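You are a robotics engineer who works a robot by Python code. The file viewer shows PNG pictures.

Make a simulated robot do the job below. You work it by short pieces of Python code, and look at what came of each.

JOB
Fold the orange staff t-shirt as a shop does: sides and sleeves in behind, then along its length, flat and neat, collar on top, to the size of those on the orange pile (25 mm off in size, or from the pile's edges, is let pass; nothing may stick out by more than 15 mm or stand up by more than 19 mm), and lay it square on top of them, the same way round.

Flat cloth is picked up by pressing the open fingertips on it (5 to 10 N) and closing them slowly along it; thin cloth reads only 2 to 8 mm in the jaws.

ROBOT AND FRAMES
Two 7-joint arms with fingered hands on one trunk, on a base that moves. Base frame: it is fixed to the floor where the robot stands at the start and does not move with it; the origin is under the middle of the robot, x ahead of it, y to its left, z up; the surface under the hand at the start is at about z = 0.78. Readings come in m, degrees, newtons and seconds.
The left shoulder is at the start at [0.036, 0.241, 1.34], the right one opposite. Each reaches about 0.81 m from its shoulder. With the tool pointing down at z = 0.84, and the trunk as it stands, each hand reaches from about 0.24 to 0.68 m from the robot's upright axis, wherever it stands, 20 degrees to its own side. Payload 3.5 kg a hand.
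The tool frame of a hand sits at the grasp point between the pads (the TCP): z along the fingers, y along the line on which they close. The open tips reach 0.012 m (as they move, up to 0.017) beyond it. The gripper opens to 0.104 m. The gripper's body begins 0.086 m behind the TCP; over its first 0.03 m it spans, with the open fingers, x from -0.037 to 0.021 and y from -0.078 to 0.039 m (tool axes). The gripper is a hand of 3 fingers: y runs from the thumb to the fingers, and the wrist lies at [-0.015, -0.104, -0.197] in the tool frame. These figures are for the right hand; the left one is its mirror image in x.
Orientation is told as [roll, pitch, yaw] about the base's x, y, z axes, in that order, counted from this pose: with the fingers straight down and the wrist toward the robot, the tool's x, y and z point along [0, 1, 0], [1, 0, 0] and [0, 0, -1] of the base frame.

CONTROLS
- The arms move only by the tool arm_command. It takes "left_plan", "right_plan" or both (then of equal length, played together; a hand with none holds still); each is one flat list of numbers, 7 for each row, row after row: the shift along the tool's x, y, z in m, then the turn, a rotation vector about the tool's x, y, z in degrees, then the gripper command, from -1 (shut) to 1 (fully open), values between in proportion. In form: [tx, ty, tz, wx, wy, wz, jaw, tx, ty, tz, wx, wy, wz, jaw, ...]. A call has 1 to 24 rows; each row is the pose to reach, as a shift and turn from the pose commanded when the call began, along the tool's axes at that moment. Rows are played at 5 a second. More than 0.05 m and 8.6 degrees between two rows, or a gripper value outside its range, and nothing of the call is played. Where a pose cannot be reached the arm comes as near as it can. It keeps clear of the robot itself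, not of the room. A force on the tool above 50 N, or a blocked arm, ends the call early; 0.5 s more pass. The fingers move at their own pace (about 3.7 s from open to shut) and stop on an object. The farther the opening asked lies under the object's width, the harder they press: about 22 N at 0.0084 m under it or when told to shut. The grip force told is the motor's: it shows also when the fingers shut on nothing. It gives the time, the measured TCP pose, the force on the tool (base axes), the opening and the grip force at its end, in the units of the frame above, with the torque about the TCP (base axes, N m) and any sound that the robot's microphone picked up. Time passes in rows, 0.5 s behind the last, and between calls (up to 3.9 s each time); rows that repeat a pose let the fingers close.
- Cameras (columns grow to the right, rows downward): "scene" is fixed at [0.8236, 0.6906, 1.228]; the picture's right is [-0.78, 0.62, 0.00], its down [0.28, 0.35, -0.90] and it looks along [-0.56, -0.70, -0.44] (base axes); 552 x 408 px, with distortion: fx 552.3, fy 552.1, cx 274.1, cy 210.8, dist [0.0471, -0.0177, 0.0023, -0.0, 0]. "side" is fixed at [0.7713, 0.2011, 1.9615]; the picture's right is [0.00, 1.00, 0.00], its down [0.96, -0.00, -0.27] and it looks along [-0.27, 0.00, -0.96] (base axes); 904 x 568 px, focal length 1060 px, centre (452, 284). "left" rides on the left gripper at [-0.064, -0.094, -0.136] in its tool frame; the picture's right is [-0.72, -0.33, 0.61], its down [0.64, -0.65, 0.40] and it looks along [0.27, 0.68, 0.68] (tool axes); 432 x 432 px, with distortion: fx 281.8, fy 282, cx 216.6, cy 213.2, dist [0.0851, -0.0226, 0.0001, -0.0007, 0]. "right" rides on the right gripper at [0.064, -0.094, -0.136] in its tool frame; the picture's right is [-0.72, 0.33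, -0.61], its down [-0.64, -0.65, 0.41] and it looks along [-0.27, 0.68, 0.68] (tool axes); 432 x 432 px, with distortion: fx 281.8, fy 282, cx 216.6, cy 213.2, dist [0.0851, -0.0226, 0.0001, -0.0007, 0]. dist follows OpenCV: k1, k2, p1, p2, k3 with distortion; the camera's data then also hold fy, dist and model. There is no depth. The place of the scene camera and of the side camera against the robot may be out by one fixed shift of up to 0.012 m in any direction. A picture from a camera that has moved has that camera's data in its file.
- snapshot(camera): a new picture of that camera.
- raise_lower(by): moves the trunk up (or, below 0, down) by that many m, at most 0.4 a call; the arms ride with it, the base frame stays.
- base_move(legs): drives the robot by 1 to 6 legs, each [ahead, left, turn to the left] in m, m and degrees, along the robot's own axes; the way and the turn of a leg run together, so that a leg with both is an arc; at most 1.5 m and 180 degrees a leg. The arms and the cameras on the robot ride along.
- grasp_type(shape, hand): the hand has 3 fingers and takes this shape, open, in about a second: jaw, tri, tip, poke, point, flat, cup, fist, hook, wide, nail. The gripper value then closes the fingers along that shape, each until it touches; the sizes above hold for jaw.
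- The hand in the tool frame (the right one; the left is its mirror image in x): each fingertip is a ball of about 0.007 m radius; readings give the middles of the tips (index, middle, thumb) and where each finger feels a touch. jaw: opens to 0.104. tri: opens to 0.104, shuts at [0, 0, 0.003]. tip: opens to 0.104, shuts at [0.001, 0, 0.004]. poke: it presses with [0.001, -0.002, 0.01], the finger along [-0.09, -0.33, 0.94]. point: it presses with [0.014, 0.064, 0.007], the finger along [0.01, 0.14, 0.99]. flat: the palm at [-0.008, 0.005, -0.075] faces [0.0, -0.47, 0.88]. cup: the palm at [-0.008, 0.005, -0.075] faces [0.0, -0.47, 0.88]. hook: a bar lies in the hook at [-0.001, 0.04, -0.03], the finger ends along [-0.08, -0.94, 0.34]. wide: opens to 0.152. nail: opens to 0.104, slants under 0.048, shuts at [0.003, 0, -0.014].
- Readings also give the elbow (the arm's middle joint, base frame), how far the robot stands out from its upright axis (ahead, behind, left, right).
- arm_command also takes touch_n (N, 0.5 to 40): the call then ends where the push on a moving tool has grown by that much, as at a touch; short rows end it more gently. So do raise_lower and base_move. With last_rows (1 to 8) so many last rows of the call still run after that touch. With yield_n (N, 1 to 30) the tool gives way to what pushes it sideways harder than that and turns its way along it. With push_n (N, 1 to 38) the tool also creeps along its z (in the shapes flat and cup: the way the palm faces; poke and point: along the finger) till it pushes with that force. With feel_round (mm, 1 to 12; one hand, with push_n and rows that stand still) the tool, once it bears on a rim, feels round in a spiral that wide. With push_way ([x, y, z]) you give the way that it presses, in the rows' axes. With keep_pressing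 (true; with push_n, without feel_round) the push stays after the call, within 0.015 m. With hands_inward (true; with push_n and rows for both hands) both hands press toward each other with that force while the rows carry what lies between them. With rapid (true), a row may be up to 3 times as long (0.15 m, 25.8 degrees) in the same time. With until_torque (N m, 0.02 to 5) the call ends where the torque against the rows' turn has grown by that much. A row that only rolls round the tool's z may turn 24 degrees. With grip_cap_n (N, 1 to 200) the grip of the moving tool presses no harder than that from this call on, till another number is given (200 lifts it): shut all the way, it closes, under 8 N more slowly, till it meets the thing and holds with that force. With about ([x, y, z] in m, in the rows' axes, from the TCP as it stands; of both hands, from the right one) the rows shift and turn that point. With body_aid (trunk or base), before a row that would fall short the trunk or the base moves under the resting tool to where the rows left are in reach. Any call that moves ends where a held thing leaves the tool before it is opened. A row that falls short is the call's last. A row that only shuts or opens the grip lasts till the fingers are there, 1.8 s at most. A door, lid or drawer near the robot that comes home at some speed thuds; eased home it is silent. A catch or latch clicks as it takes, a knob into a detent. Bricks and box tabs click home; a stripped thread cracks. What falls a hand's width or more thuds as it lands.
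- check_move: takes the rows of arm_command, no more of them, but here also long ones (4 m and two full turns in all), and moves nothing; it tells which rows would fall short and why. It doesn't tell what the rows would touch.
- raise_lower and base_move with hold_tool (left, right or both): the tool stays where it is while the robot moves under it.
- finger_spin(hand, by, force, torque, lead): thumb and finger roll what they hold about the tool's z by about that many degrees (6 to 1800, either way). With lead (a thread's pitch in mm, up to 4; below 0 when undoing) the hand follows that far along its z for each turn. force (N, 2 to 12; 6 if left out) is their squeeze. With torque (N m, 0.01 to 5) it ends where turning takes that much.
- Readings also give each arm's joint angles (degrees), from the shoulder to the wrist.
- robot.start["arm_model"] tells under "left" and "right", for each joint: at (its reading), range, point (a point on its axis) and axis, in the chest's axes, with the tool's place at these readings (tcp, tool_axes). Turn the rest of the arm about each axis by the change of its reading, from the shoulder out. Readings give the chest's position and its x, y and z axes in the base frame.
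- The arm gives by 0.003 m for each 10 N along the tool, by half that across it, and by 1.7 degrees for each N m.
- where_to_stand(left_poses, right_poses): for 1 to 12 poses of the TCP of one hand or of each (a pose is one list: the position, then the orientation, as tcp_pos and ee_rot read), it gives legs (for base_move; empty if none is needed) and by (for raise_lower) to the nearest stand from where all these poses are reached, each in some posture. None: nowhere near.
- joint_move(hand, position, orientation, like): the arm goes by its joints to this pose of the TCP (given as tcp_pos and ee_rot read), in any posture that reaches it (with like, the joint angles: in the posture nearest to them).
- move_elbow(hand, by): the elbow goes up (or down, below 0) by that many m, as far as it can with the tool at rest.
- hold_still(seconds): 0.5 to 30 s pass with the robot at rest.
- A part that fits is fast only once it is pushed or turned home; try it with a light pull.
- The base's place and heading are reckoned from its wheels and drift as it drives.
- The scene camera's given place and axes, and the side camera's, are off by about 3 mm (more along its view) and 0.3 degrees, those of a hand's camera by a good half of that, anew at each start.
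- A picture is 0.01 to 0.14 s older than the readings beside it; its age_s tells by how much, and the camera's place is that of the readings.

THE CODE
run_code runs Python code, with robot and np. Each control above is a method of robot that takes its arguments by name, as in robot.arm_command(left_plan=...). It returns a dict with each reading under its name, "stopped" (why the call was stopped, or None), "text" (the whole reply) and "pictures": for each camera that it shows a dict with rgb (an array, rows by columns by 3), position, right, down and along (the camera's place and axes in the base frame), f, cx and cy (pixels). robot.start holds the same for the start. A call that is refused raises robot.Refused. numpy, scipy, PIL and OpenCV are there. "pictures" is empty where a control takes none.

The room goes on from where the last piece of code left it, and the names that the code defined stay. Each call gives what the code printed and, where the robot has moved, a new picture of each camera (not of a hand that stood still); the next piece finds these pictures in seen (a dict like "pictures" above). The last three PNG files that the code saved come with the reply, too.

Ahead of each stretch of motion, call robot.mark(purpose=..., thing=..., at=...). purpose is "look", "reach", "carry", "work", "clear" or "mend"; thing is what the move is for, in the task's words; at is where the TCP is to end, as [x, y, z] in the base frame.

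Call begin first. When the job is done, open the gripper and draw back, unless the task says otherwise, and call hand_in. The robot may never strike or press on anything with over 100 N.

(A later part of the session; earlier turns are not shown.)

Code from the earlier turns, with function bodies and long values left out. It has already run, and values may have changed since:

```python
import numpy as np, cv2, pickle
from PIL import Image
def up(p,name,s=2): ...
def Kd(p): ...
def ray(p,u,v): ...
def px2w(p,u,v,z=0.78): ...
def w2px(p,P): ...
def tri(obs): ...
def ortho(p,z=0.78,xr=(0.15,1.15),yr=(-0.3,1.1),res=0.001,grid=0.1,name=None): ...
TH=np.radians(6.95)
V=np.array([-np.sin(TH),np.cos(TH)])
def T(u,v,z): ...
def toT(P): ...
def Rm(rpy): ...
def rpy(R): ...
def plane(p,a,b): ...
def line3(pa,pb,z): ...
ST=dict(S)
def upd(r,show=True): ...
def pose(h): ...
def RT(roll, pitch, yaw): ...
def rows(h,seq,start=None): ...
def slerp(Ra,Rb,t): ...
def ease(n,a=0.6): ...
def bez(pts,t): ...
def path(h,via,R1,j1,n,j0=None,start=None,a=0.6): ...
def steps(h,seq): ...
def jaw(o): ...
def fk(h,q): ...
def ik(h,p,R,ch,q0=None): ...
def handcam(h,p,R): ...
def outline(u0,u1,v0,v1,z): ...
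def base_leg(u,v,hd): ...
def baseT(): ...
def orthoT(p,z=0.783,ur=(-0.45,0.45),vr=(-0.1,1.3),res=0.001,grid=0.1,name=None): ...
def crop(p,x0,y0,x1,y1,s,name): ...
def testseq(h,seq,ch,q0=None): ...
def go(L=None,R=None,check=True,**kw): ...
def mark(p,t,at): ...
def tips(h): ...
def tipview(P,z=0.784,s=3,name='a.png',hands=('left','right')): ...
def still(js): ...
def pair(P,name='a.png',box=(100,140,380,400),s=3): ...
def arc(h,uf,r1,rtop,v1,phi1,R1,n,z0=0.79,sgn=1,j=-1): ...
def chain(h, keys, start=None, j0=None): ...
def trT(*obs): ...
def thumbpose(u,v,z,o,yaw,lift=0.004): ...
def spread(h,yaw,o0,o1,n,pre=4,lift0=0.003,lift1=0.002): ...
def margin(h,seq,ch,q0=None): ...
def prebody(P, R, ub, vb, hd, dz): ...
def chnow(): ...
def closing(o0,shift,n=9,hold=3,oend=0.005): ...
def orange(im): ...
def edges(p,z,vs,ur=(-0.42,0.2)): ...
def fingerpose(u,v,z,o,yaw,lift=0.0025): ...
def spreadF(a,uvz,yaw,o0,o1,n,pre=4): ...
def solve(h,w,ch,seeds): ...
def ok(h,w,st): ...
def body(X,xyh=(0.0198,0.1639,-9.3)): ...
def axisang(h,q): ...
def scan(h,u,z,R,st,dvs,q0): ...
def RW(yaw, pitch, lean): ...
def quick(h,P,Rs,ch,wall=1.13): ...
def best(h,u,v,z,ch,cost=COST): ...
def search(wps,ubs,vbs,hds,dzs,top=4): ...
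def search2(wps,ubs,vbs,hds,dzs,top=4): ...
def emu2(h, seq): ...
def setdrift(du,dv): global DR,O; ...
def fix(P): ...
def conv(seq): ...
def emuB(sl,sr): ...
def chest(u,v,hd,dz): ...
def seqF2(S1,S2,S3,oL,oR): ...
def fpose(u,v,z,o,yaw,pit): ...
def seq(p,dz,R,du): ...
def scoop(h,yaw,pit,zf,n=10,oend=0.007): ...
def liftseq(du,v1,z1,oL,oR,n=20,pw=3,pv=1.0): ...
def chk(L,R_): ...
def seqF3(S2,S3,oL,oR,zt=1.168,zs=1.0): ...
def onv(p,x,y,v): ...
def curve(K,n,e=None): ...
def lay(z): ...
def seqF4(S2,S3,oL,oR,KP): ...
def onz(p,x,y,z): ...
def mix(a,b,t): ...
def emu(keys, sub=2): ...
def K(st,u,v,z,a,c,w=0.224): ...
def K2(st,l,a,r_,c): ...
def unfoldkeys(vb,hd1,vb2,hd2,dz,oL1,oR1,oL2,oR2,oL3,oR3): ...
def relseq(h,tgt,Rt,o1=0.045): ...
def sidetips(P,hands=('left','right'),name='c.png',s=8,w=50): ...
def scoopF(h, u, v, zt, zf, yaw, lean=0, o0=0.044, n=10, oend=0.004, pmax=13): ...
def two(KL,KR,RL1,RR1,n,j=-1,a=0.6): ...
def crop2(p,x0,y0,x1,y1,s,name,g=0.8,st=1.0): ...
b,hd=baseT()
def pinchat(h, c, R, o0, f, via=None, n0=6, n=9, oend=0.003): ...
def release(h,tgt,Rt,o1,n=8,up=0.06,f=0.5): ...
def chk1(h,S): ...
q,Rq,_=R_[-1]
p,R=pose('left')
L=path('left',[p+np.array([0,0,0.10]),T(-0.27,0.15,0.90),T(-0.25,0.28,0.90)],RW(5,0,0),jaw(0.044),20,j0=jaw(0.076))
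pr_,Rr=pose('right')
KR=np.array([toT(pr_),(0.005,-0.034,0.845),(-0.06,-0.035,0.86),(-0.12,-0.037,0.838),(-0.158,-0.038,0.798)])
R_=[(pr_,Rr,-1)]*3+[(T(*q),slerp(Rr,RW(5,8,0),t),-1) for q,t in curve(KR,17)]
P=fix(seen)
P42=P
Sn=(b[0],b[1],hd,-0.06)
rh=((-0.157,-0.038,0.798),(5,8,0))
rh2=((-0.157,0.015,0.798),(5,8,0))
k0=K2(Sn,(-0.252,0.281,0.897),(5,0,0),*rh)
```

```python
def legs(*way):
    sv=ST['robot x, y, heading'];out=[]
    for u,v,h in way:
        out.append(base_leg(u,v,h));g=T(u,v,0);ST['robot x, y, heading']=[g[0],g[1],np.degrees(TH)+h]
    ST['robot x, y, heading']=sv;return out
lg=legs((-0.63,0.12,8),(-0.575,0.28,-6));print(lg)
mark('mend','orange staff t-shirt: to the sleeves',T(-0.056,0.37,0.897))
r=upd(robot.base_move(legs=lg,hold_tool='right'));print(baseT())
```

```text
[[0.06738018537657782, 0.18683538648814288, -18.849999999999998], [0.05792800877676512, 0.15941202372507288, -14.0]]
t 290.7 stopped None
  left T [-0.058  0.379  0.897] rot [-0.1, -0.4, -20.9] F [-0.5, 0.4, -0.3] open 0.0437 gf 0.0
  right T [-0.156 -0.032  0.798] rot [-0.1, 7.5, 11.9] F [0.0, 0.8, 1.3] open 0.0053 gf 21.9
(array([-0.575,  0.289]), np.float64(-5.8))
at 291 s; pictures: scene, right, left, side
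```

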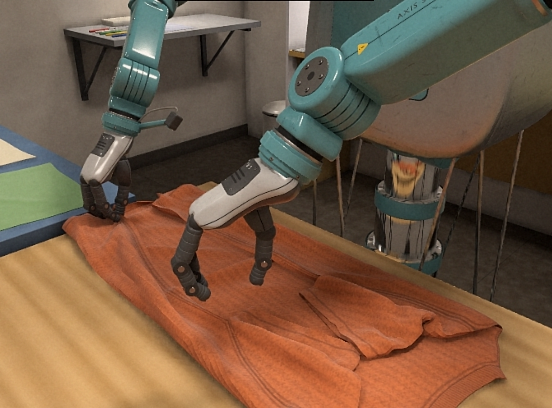

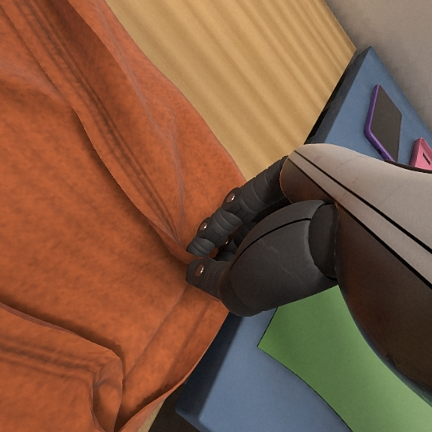

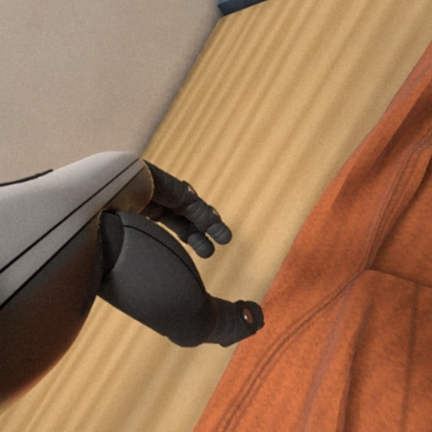

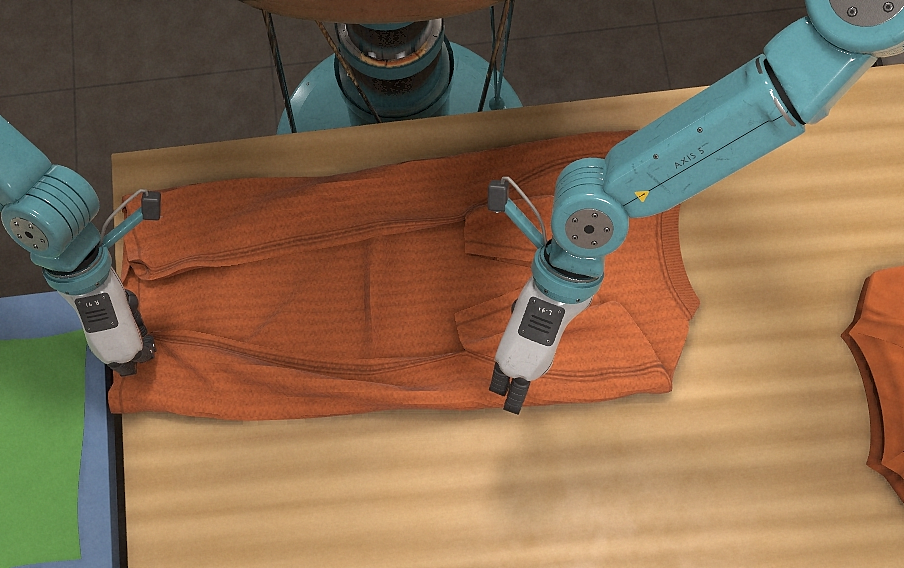

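```python
setdrift(-0.0095,-0.0005)
P=fix(seen);P43=P
def scenetips(P,hands=('left','right'),name='b.png',s=8,w=50):
    ims=[]
    for h in hands:
        c=w2px(P['scene'],pose(h)[0]).astype(int);x0=int(np.clip(c[0]-w,0,552-2*w));y0=int(np.clip(c[1]-w,0,408-2*w))
        im=cv2.resize(P['scene']['rgb'][y0:y0+2*w,x0:x0+2*w],None,fx=s,fy=s,interpolation=cv2.INTER_CUBIC)
        for t in tips(h):
            uv=(w2px(P['scene'],t)-[x0,y0]+0.5)*s;rad=0.007*552/np.linalg.norm(t-P['scene']['position']);cv2.circle(im,tuple(uv.astype(int)),int(rad*s),(0,255,0),1)
        ims.append(im)
    Image.fromarray(np.hstack(ims)).save(name)
scenetips(P)
a=orthoT(P['left'],z=0.785,ur=(-0.16,0.02),vr=(0.2,0.45),res=0.0004,grid=0.02);c=orthoT(fix(P42)['side'],z=0.785,ur=(-0.16,0.02),vr=(0.2,0.45),res=0.0004,grid=0.02)
Image.fromarray(np.hstack([a,c])).save('a.png')
```

```text
at 291 s; pictures: b.png, a.png
```

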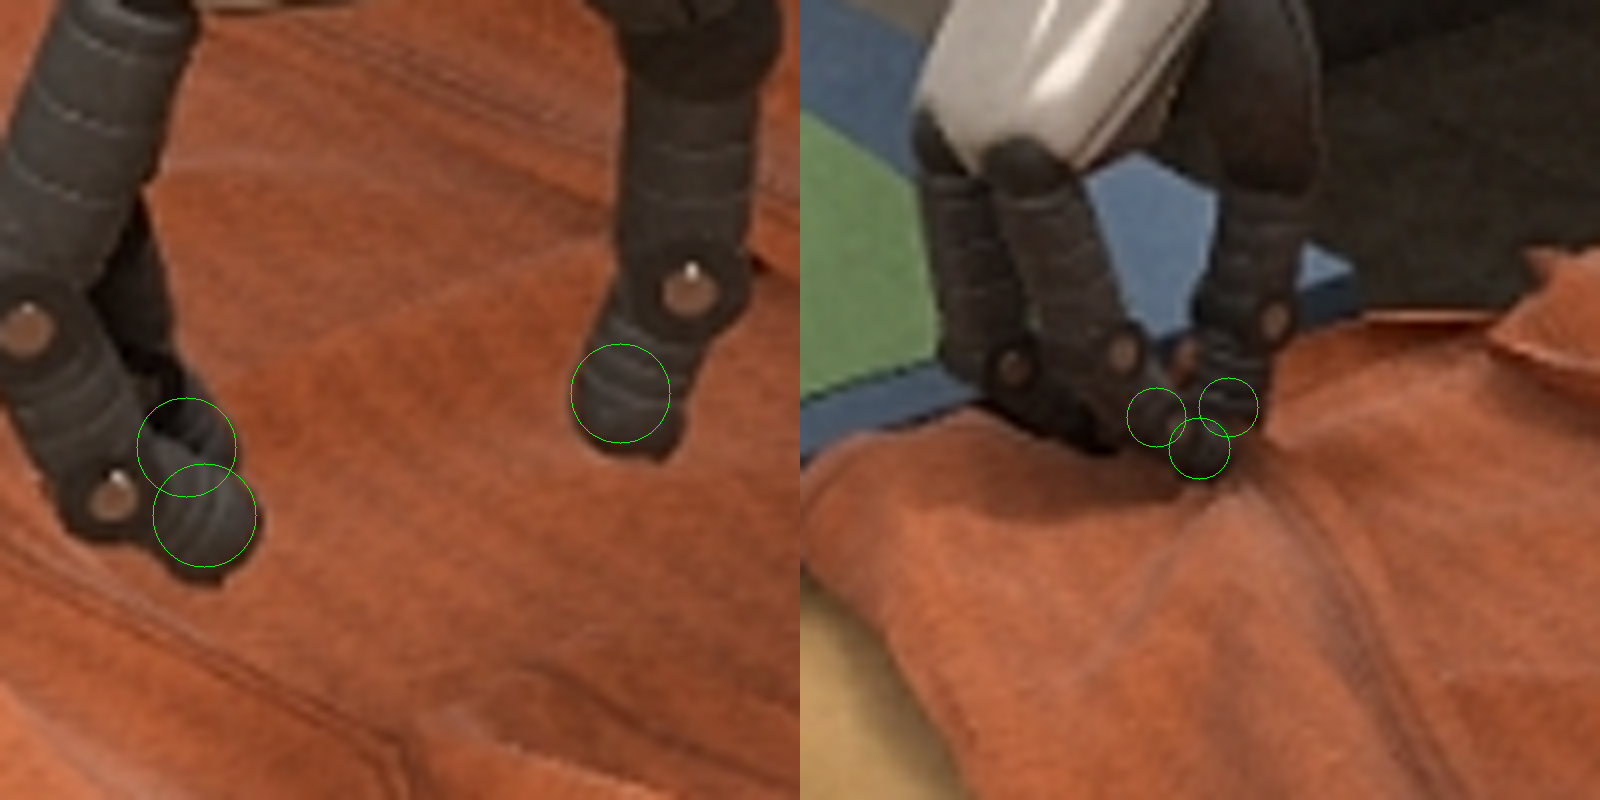

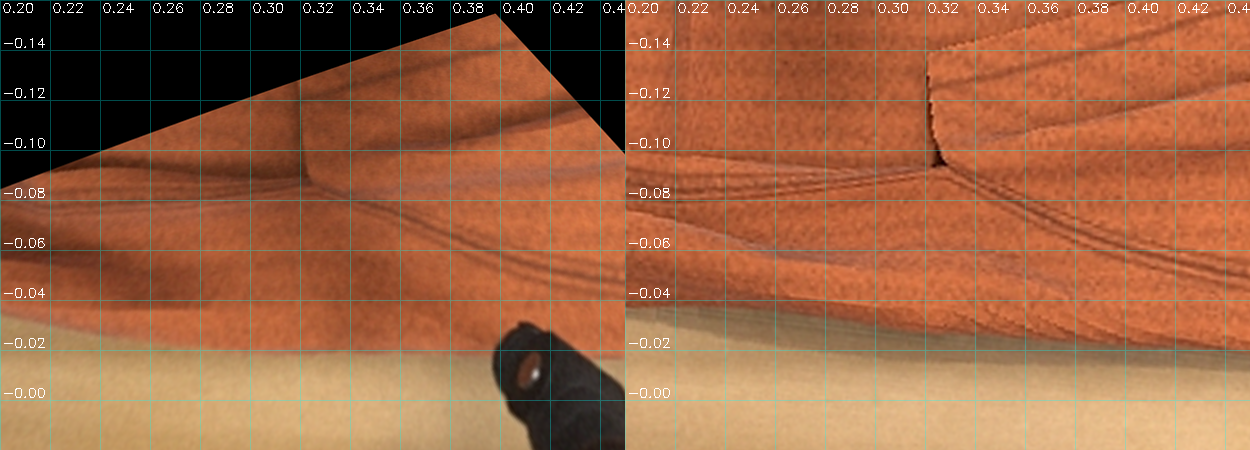

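```python
c=T(-0.182,0.535,0.7915);Rl=RW(-10,-1.0,0)
L=path('left',[T(-0.15,0.5,0.90),c+np.array([0,0,0.04]),c],Rl,jaw(0.044),13)
L+=[(c+np.r_[0.06*V*t,0],Rl,jaw(0.044)) for t in ease(9)]
pr_,Rr=pose('right')
R_=[(pr_+np.array([0,0,0.004*min(1,(i+1)/13)]),Rr,-1) for i in range(13)]+[(pr_+np.r_[0.054*V*t,0.004],Rr,-1) for t in ease(9)]
print(steps('left',L))
mark('mend','orange staff t-shirt: slide it away from the table end',L[-1][0])
r=go(L,R_);print([toT(t).round(4) for t in tips('left')])
```

```text
(np.float64(0.029), np.float64(1.8))
t 295.5 stopped None
  left T [-0.181  0.595  0.793] rot [-0.2, -1.0, -3.0] F [-0.2, -1.0, 2.4] open 0.0437 gf 0.0
  right T [-0.154  0.017  0.802] rot [-0.1, 7.5, 11.9] F [0.1, 0.4, 0.5] open 0.0053 gf 21.6
[array([-0.155,  0.584,  0.789]), array([-0.15 ,  0.6  ,  0.789]), array([-0.21 ,  0.601,  0.789])]
at 295 s; pictures: scene, right, left, side
```

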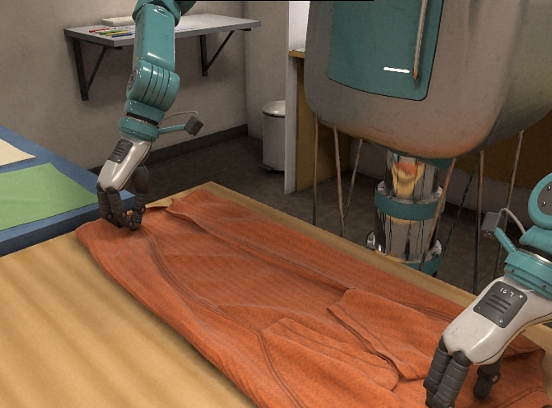

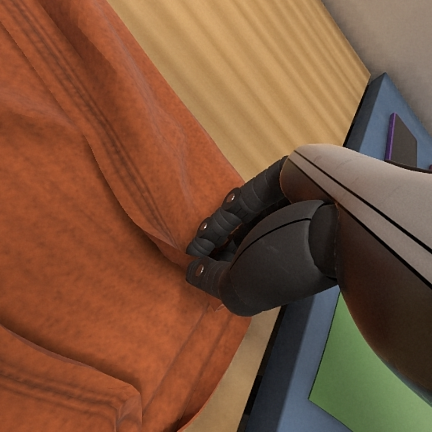

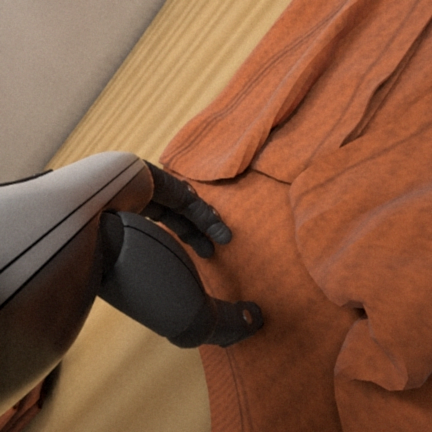

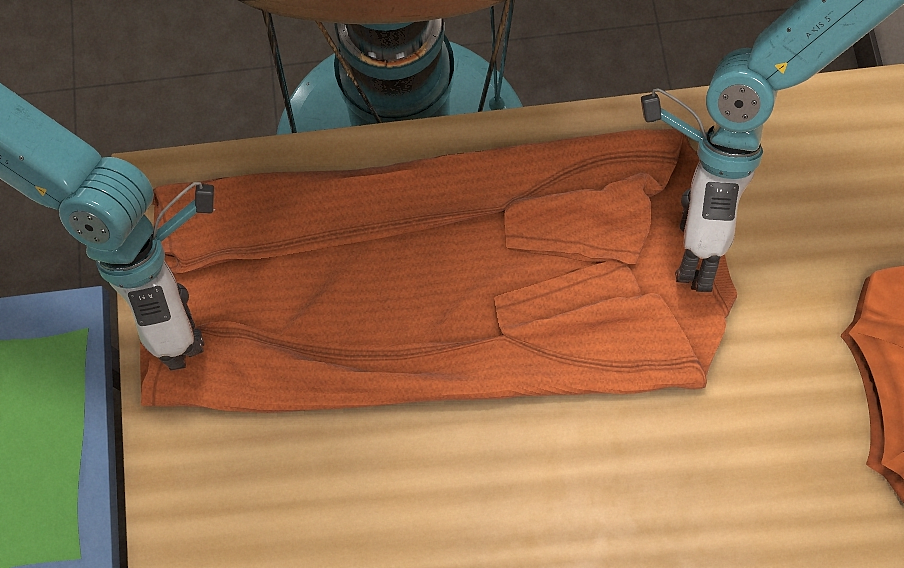

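```python
P=fix(seen);P44=P
orthoT(P['side'],z=0.787,ur=(-0.42,0.08),vr=(-0.06,0.70),res=0.0005,grid=0.05,name='a.png')
crop2(P['left'],150,0,432,300,4,'b.png')
crop2(P['scene'],240,270,470,408,6,'c.png')
```

```text
at 295 s; pictures: a.png, b.png, c.png
```

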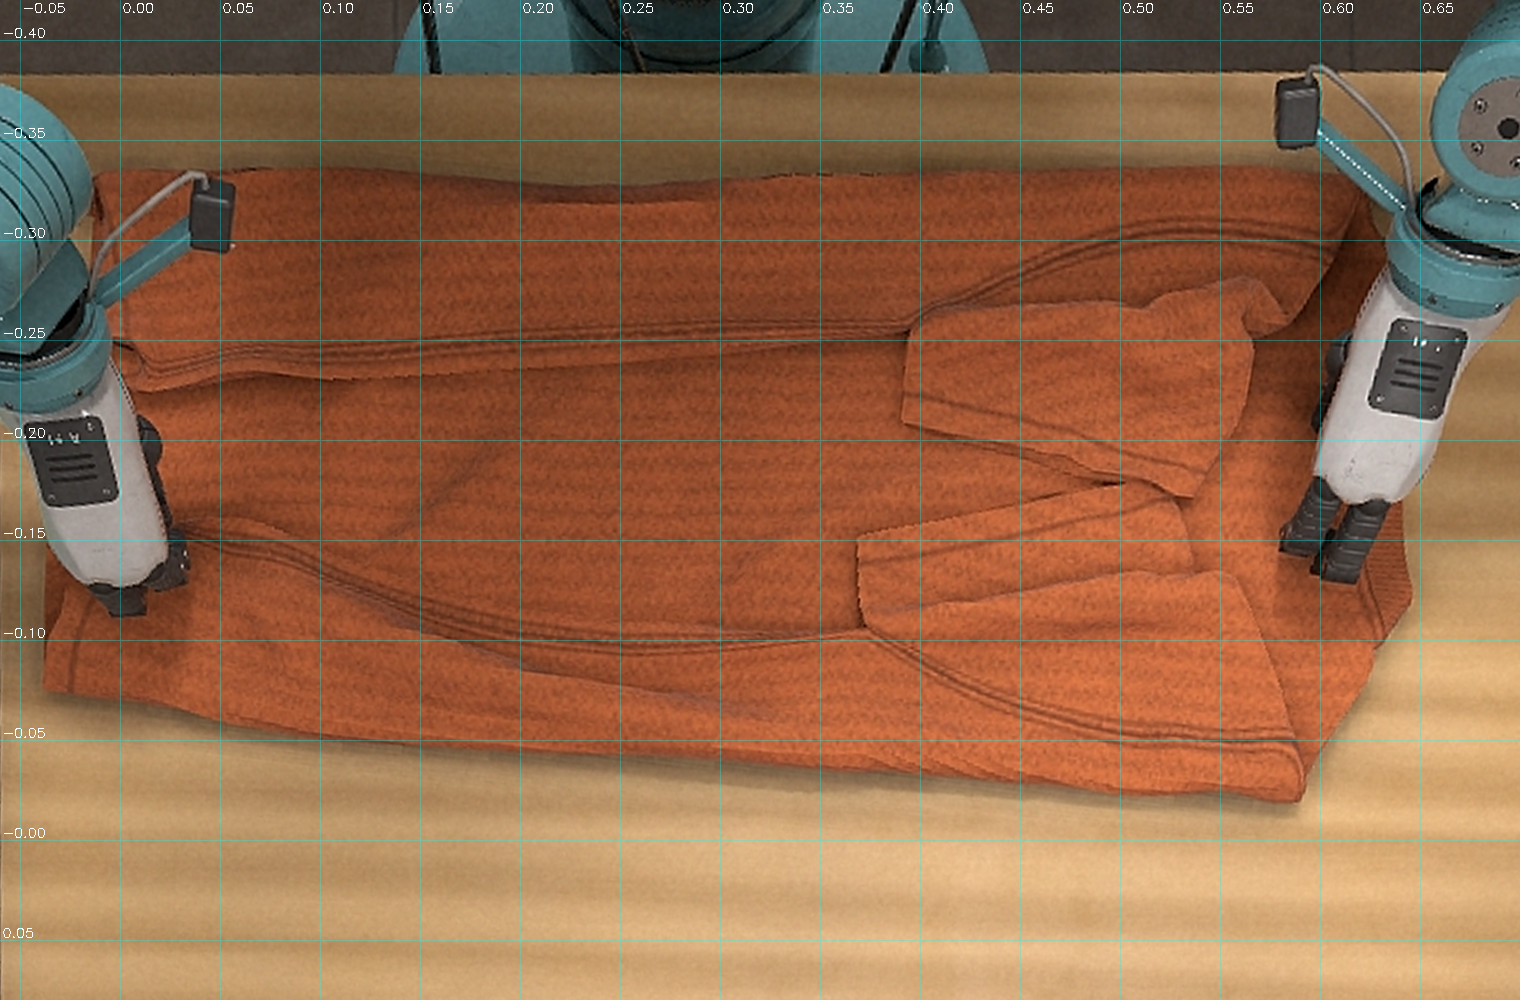

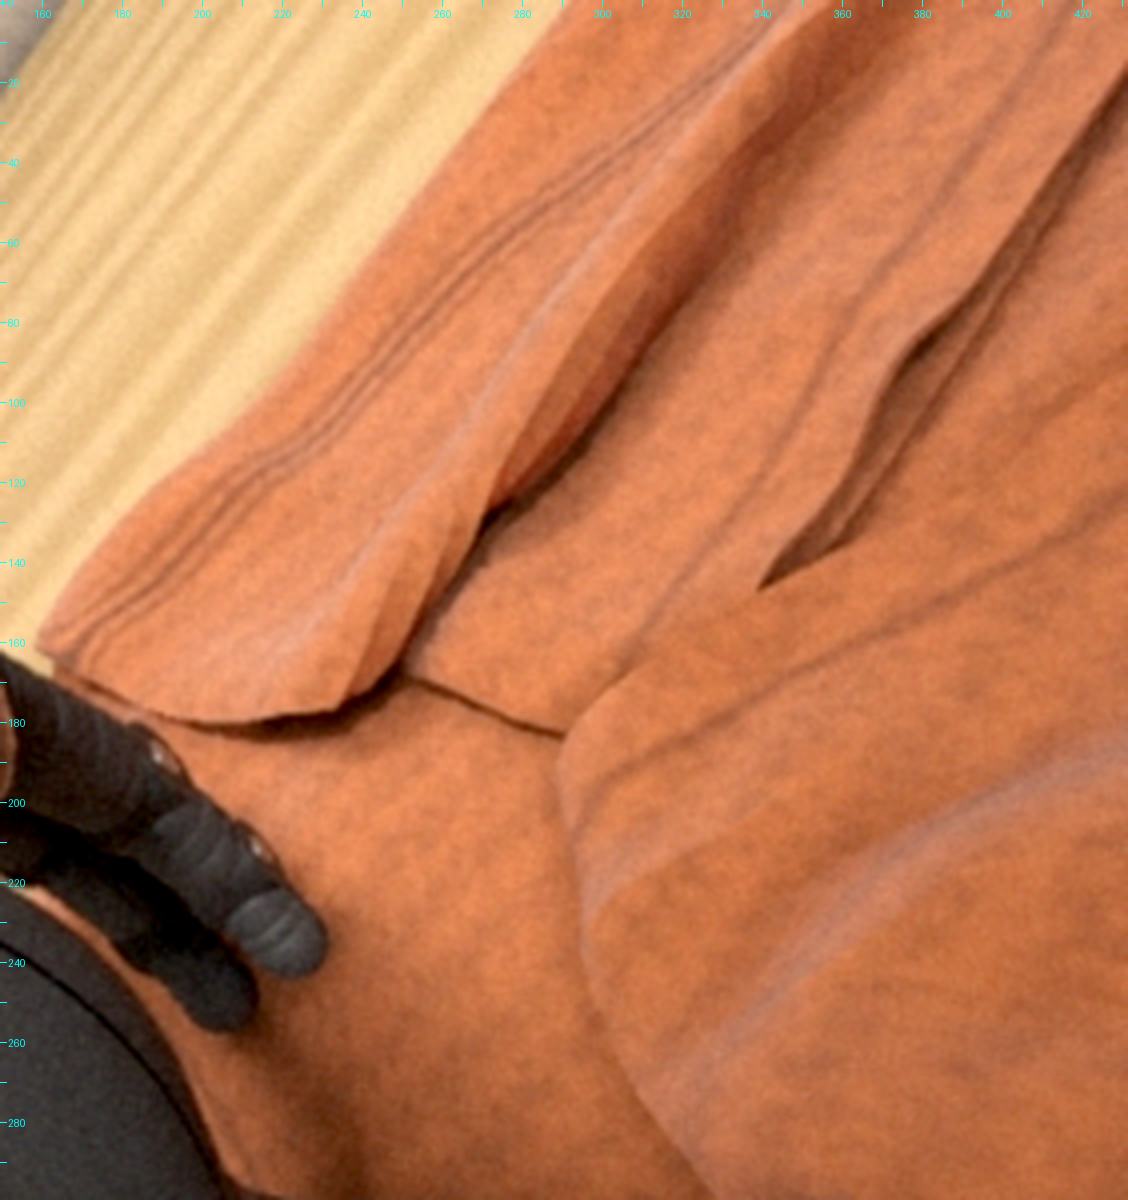

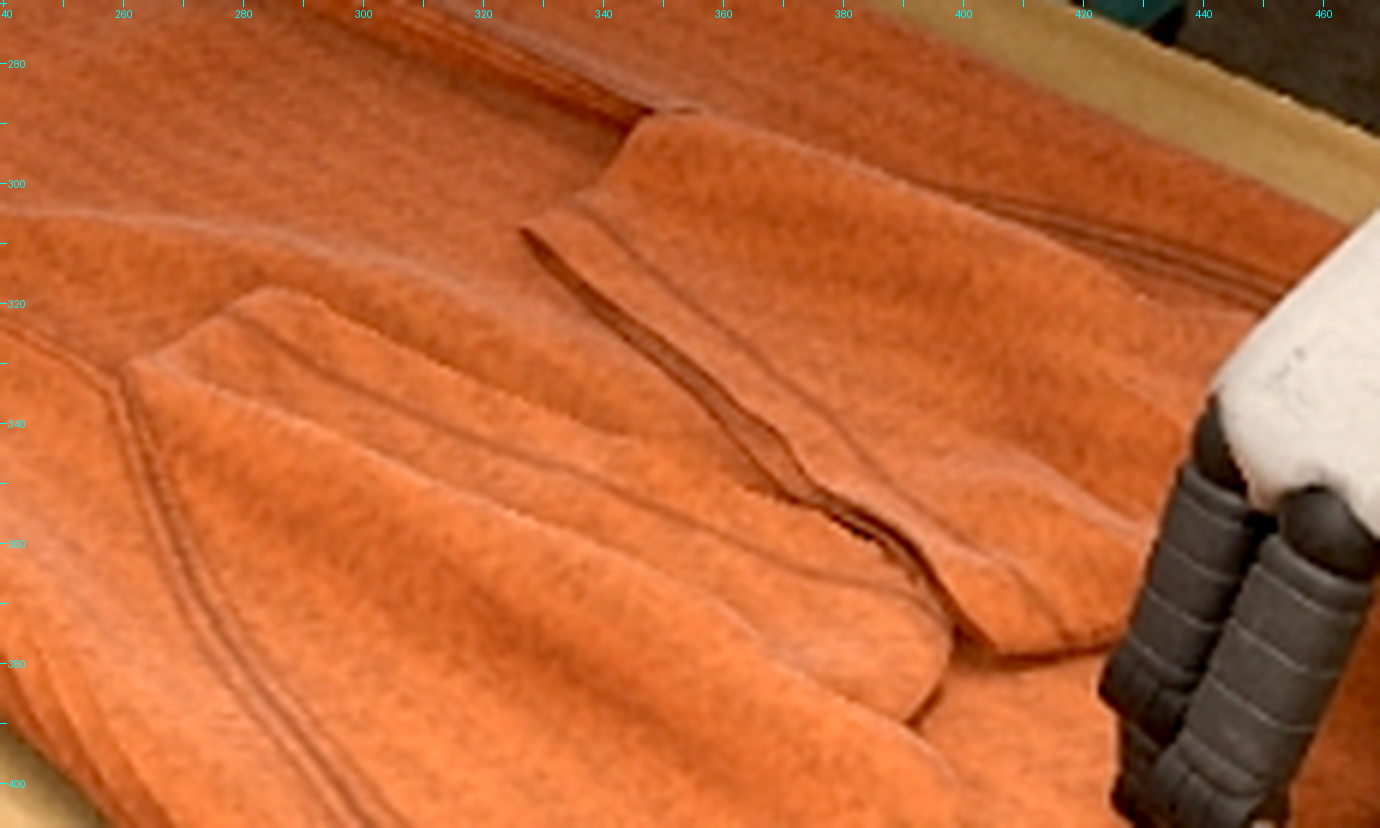

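```python
def scoopT(h,u,v,zf,zt,yaw,lean=0,o0=0.03,n=8,oend=0.003,pmax=10,via=None,n0=8):
    # the fingers stay at (u,v,zf); the thumb comes in along the height zt
    def ps(o):
        d=max(o,oend)+0.015;pit=max(-pmax,-np.degrees(np.arcsin(np.clip((zf-zt+0.0012)/d,-1,1))))
        R=RW(yaw,pit,lean);return T(u,v,zf)-R@np.array([0,d/2,0.004]),R,jaw(o)
    a=ps(o0)
    out=path(h,(via or [])+[a[0]+np.array([0,0,0.04]),a[0]],a[1],a[2],n0,j0=jaw(ST[h+'_opening']))
    out+=[ps(o0*(1-t)) for t in np.arange(1,n+1)/n]
    return out+[out[-1]]*2
p,R=pose('left')
L=scoopT('left',-0.140,0.466,0.7918,0.7908,11,via=[p+np.array([0,0,0.07])],n0=12,o0=0.028)
print(steps('left',L))
mark('mend','orange staff t-shirt: far cuff',L[-1][0])
r=go(L,None);print([toT(t).round(4) for t in tips('left')])
```

```text
(np.float64(0.022), np.float64(2.3))
t 300.4 stopped None
  left T [-0.15   0.465  0.794] rot [0.1, -7.0, 18.0] F [-1.3, -0.7, 1.7] open 0.0043 gf 22.1
  right T [-0.154  0.017  0.802] rot [-0.1, 7.5, 11.9] F [-0.5, 0.4, 0.5] open 0.0053 gf 21.6
[array([-0.139,  0.461,  0.791]), array([-0.145,  0.476,  0.793]), array([-0.153,  0.464,  0.793])]
at 301 s; pictures: scene, left, side
```

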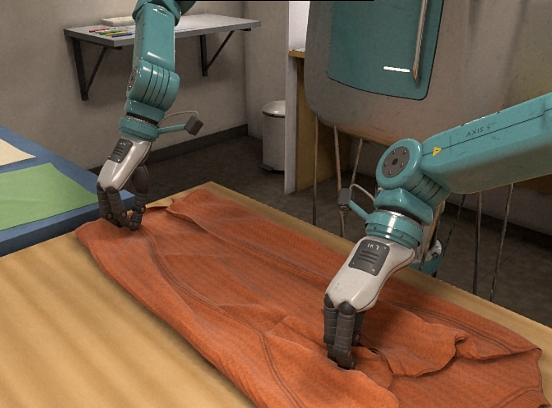

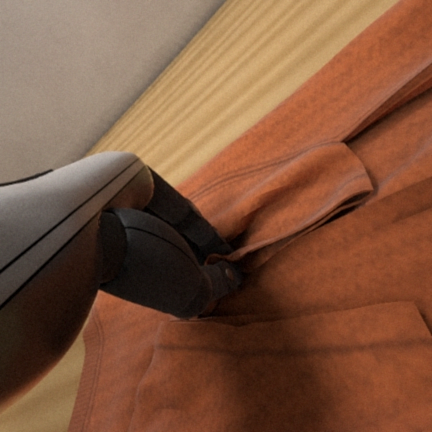

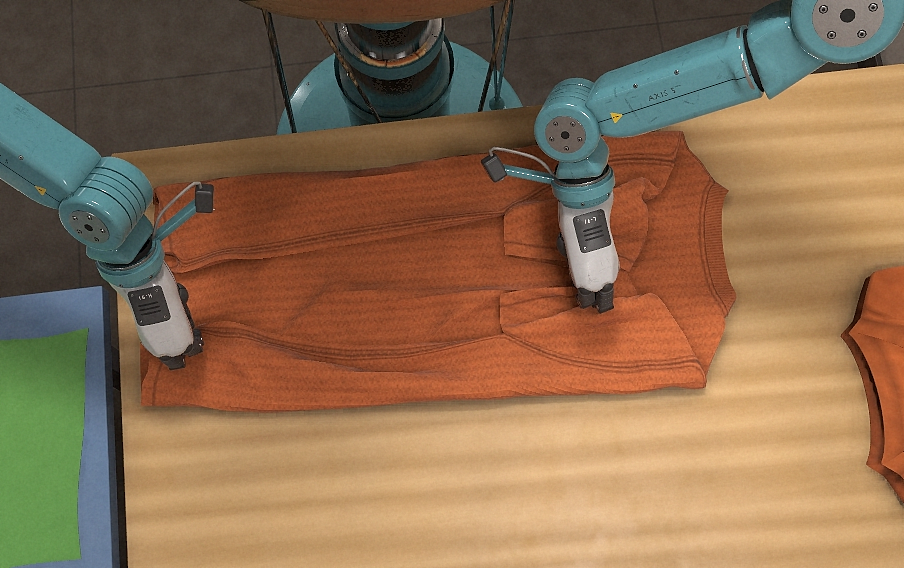

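```python
def one(h,K_,R1,n,j=-1,a=0.6):
    p0,R0=pose(h);KK=np.vstack([toT(p0),K_])
    return [(T(*q),slerp(R0,R1,t),j) for q,t in curve(KK,n,ease(n,a))]
L=one('left',[(-0.146,0.465,0.82),(-0.13,0.464,0.848)],RW(8,-7,0),5)
mark('mend','orange staff t-shirt: open the far sleeve',T(0.065,0.46,0.80))
r=go(L,None)
```

```text
t 302.3 stopped None
  left T [-0.13   0.464  0.847] rot [0.1, -6.9, 14.9] F [-1.2, 0.1, -0.3] open 0.0037 gf 21.7
  right T [-0.154  0.017  0.802] rot [-0.1, 7.5, 11.9] F [-0.8, 0.6, 0.0] open 0.0053 gf 21.6
at 302 s; pictures: scene, left, side
```

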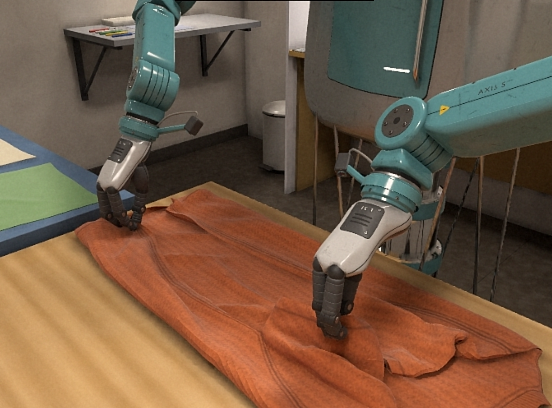

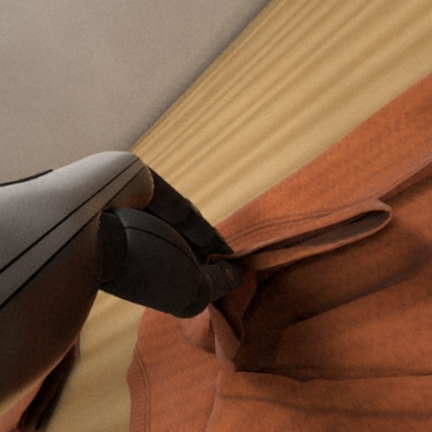

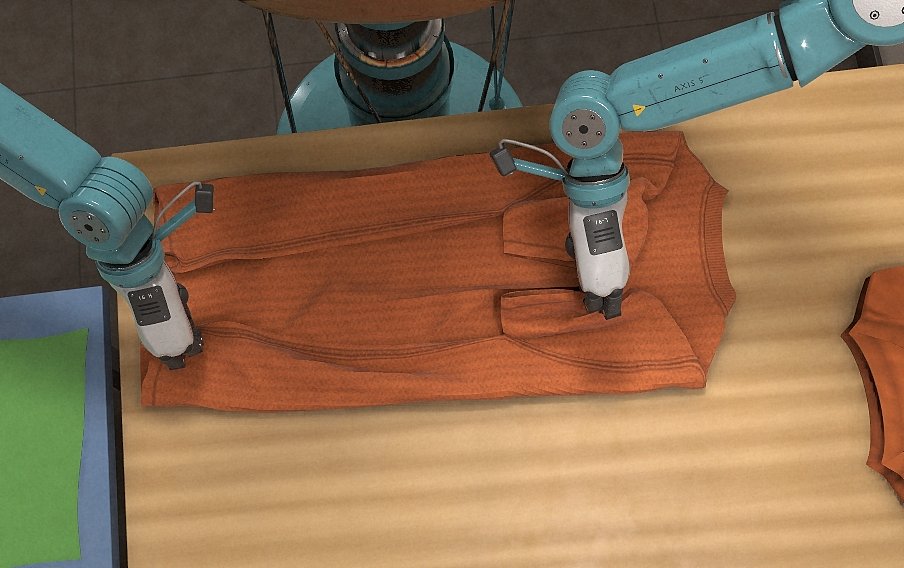

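```python
L=one('left',[(-0.085,0.464,0.885),(-0.025,0.465,0.895),(0.035,0.467,0.86),(0.072,0.468,0.80)],RW(0,-8,0),13)
q,Rq,_=L[-1]
for k,o in enumerate((0.012,0.018,0.024)): L.append((q+Rq@np.array([0,0.4*o,0])+np.array([0,0,0.001*k]),Rq,jaw(o)))
q=L[-1][0]
L+=path('left',[q+np.array([0,0,0.07]),T(-0.02,0.50,0.88),T(-0.165,0.515,0.85)],RW(-15,0,0),jaw(0.03),8,j0=jaw(0.026),start=(q,Rq))
print(len(L),steps('left',L))
mark('mend','orange staff t-shirt: open the far sleeve',T(0.072,0.468,0.80))
r=go(L,None)
```

```text
24 (np.float64(0.053), np.float64(2.8))
Traceback (most recent call last):
  File "code145", line 8, in <module>
    r=go(L,None)
  File "code12", line 10, in go
    return upd(robot.arm_command(**a,**kw))
               ~~~~~~~~~~~~~~~~~^^^^^^^^^^
Refused: row 22 steps farther than a row can; nothing moved
at 302 s; pictures: scene, side
```

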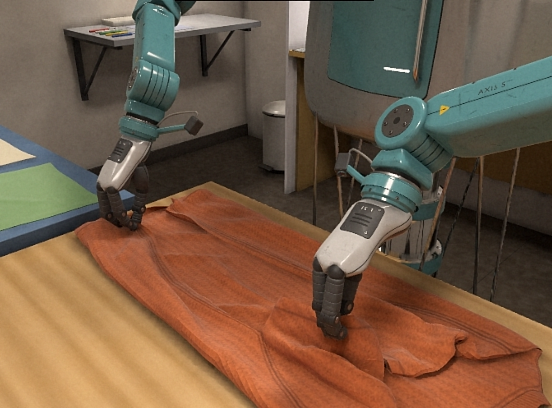

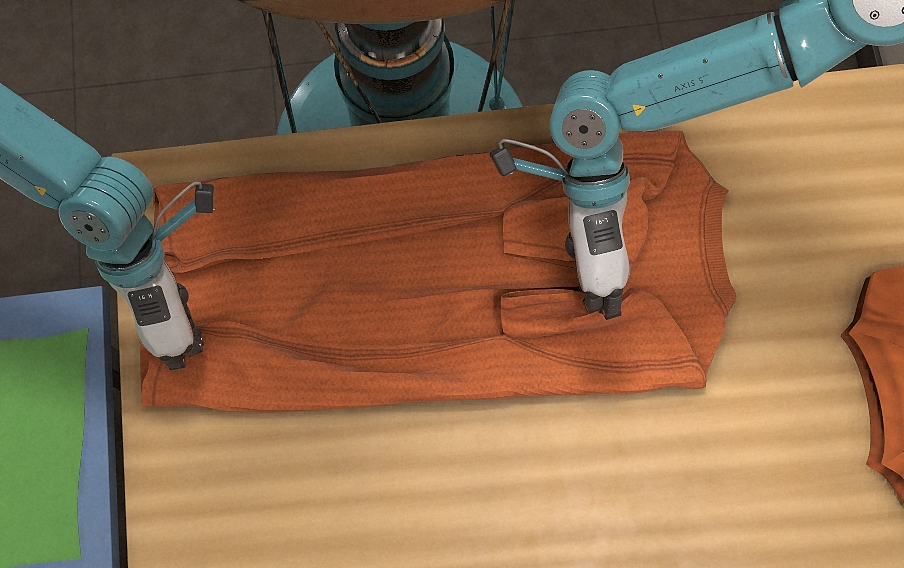

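```python
L=one('left',[(-0.085,0.464,0.885),(-0.025,0.465,0.895),(0.035,0.467,0.86),(0.072,0.468,0.80)],RW(0,-8,0),14)
mark('mend','orange staff t-shirt: open the far sleeve',T(0.072,0.468,0.80))
r=go(L,None)
```

```text
t 305.7 stopped None
  left T [0.072 0.467 0.801] rot [-0.1, -8.2, 7.0] F [-0.9, -1.1, 0.4] open 0.0025 gf 21.9
  right T [-0.154  0.017  0.802] rot [-0.1, 7.5, 11.9] F [0.1, 1.1, 0.1] open 0.0053 gf 21.7
at 306 s; pictures: scene, left, side
```

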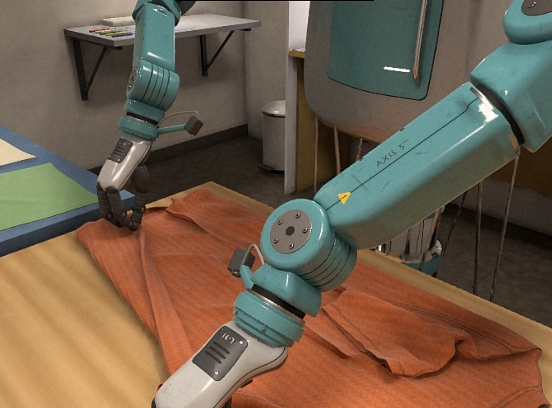

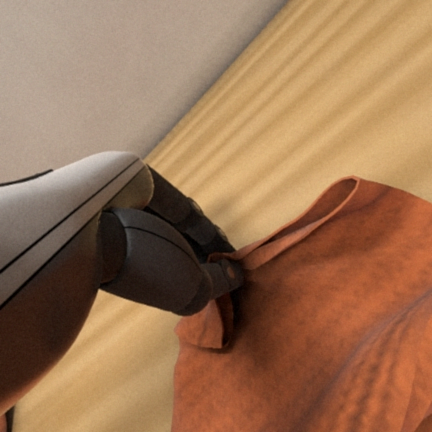

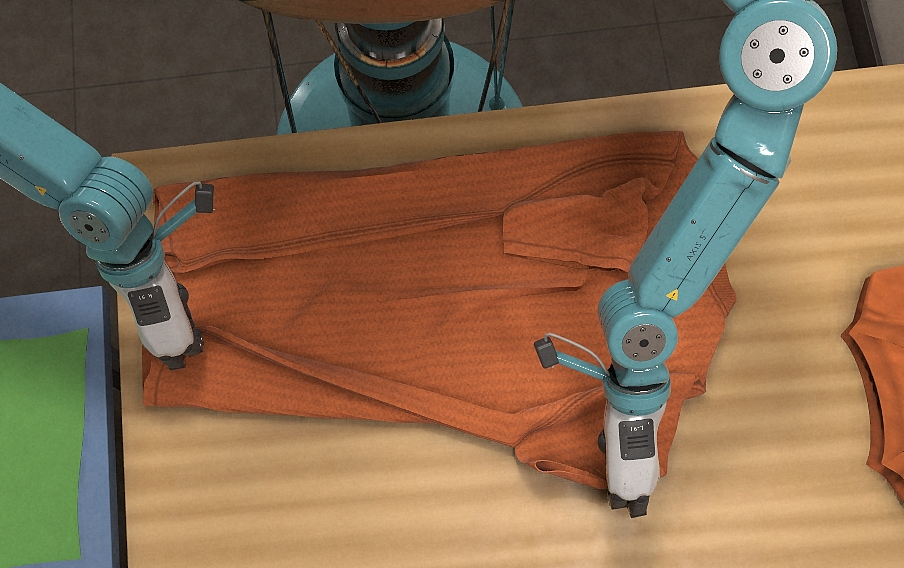

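```python
q,Rq=pose('left');L=[]
for k,o in enumerate((0.012,0.018,0.024)): L.append((q+Rq@np.array([0,0.45*o,0])+np.array([0,0,0.001*k]),Rq,jaw(o)))
q=L[-1][0]
L+=path('left',[q+np.array([0,0,0.08]),T(-0.02,0.50,0.88),T(-0.18,0.512,0.845)],RW(-15,3,0),jaw(0.03),12,j0=jaw(0.026),start=(q,Rq))
print(len(L),steps('left',L))
mark('mend','orange staff t-shirt: near cuff',L[-1][0])
r=go(L,None)
```

```text
15 (np.float64(0.038), np.float64(2.1))
t 309.2 stopped None
  left T [-0.18   0.513  0.845] rot [0.3, 2.9, -8.1] F [0.3, 0.3, 0.8] open 0.0288 gf 0.1
  right T [-0.154  0.017  0.802] rot [-0.1, 7.5, 11.9] F [0.5, 0.5, -0.2] open 0.005 gf 22.3
at 309 s; pictures: scene, left, side
```

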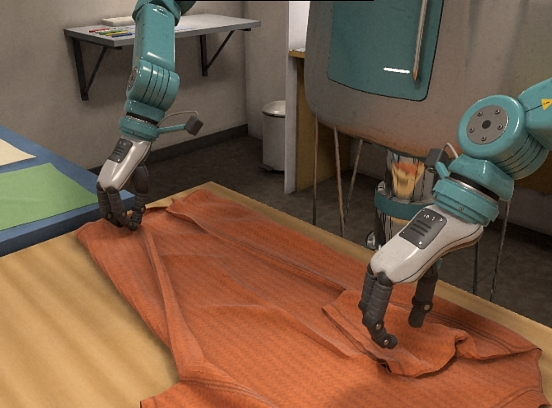

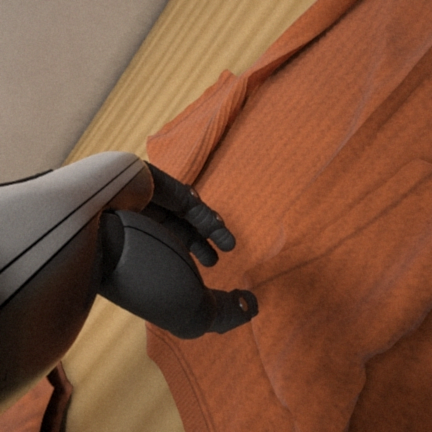

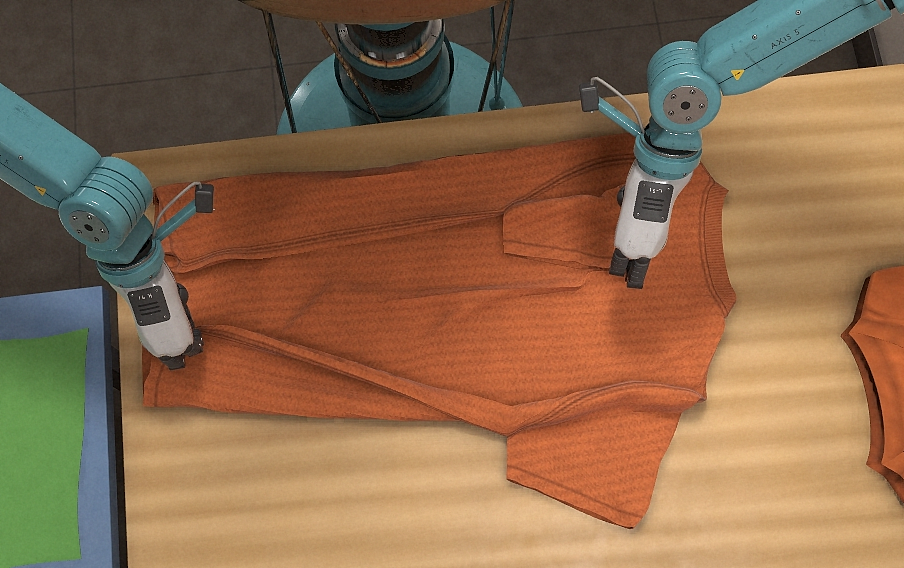

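```python
P=fix(seen);P45=P
orthoT(P['side'],z=0.787,ur=(-0.40,0.16),vr=(-0.06,0.70),res=0.0005,grid=0.05,name='a.png')
crop2(P['left'],190,170,400,400,5,'b.png',g=1.0)
crop2(P['scene'],310,280,500,400,7,'c.png')
```

```text
at 309 s; pictures: a.png, b.png, c.png
```

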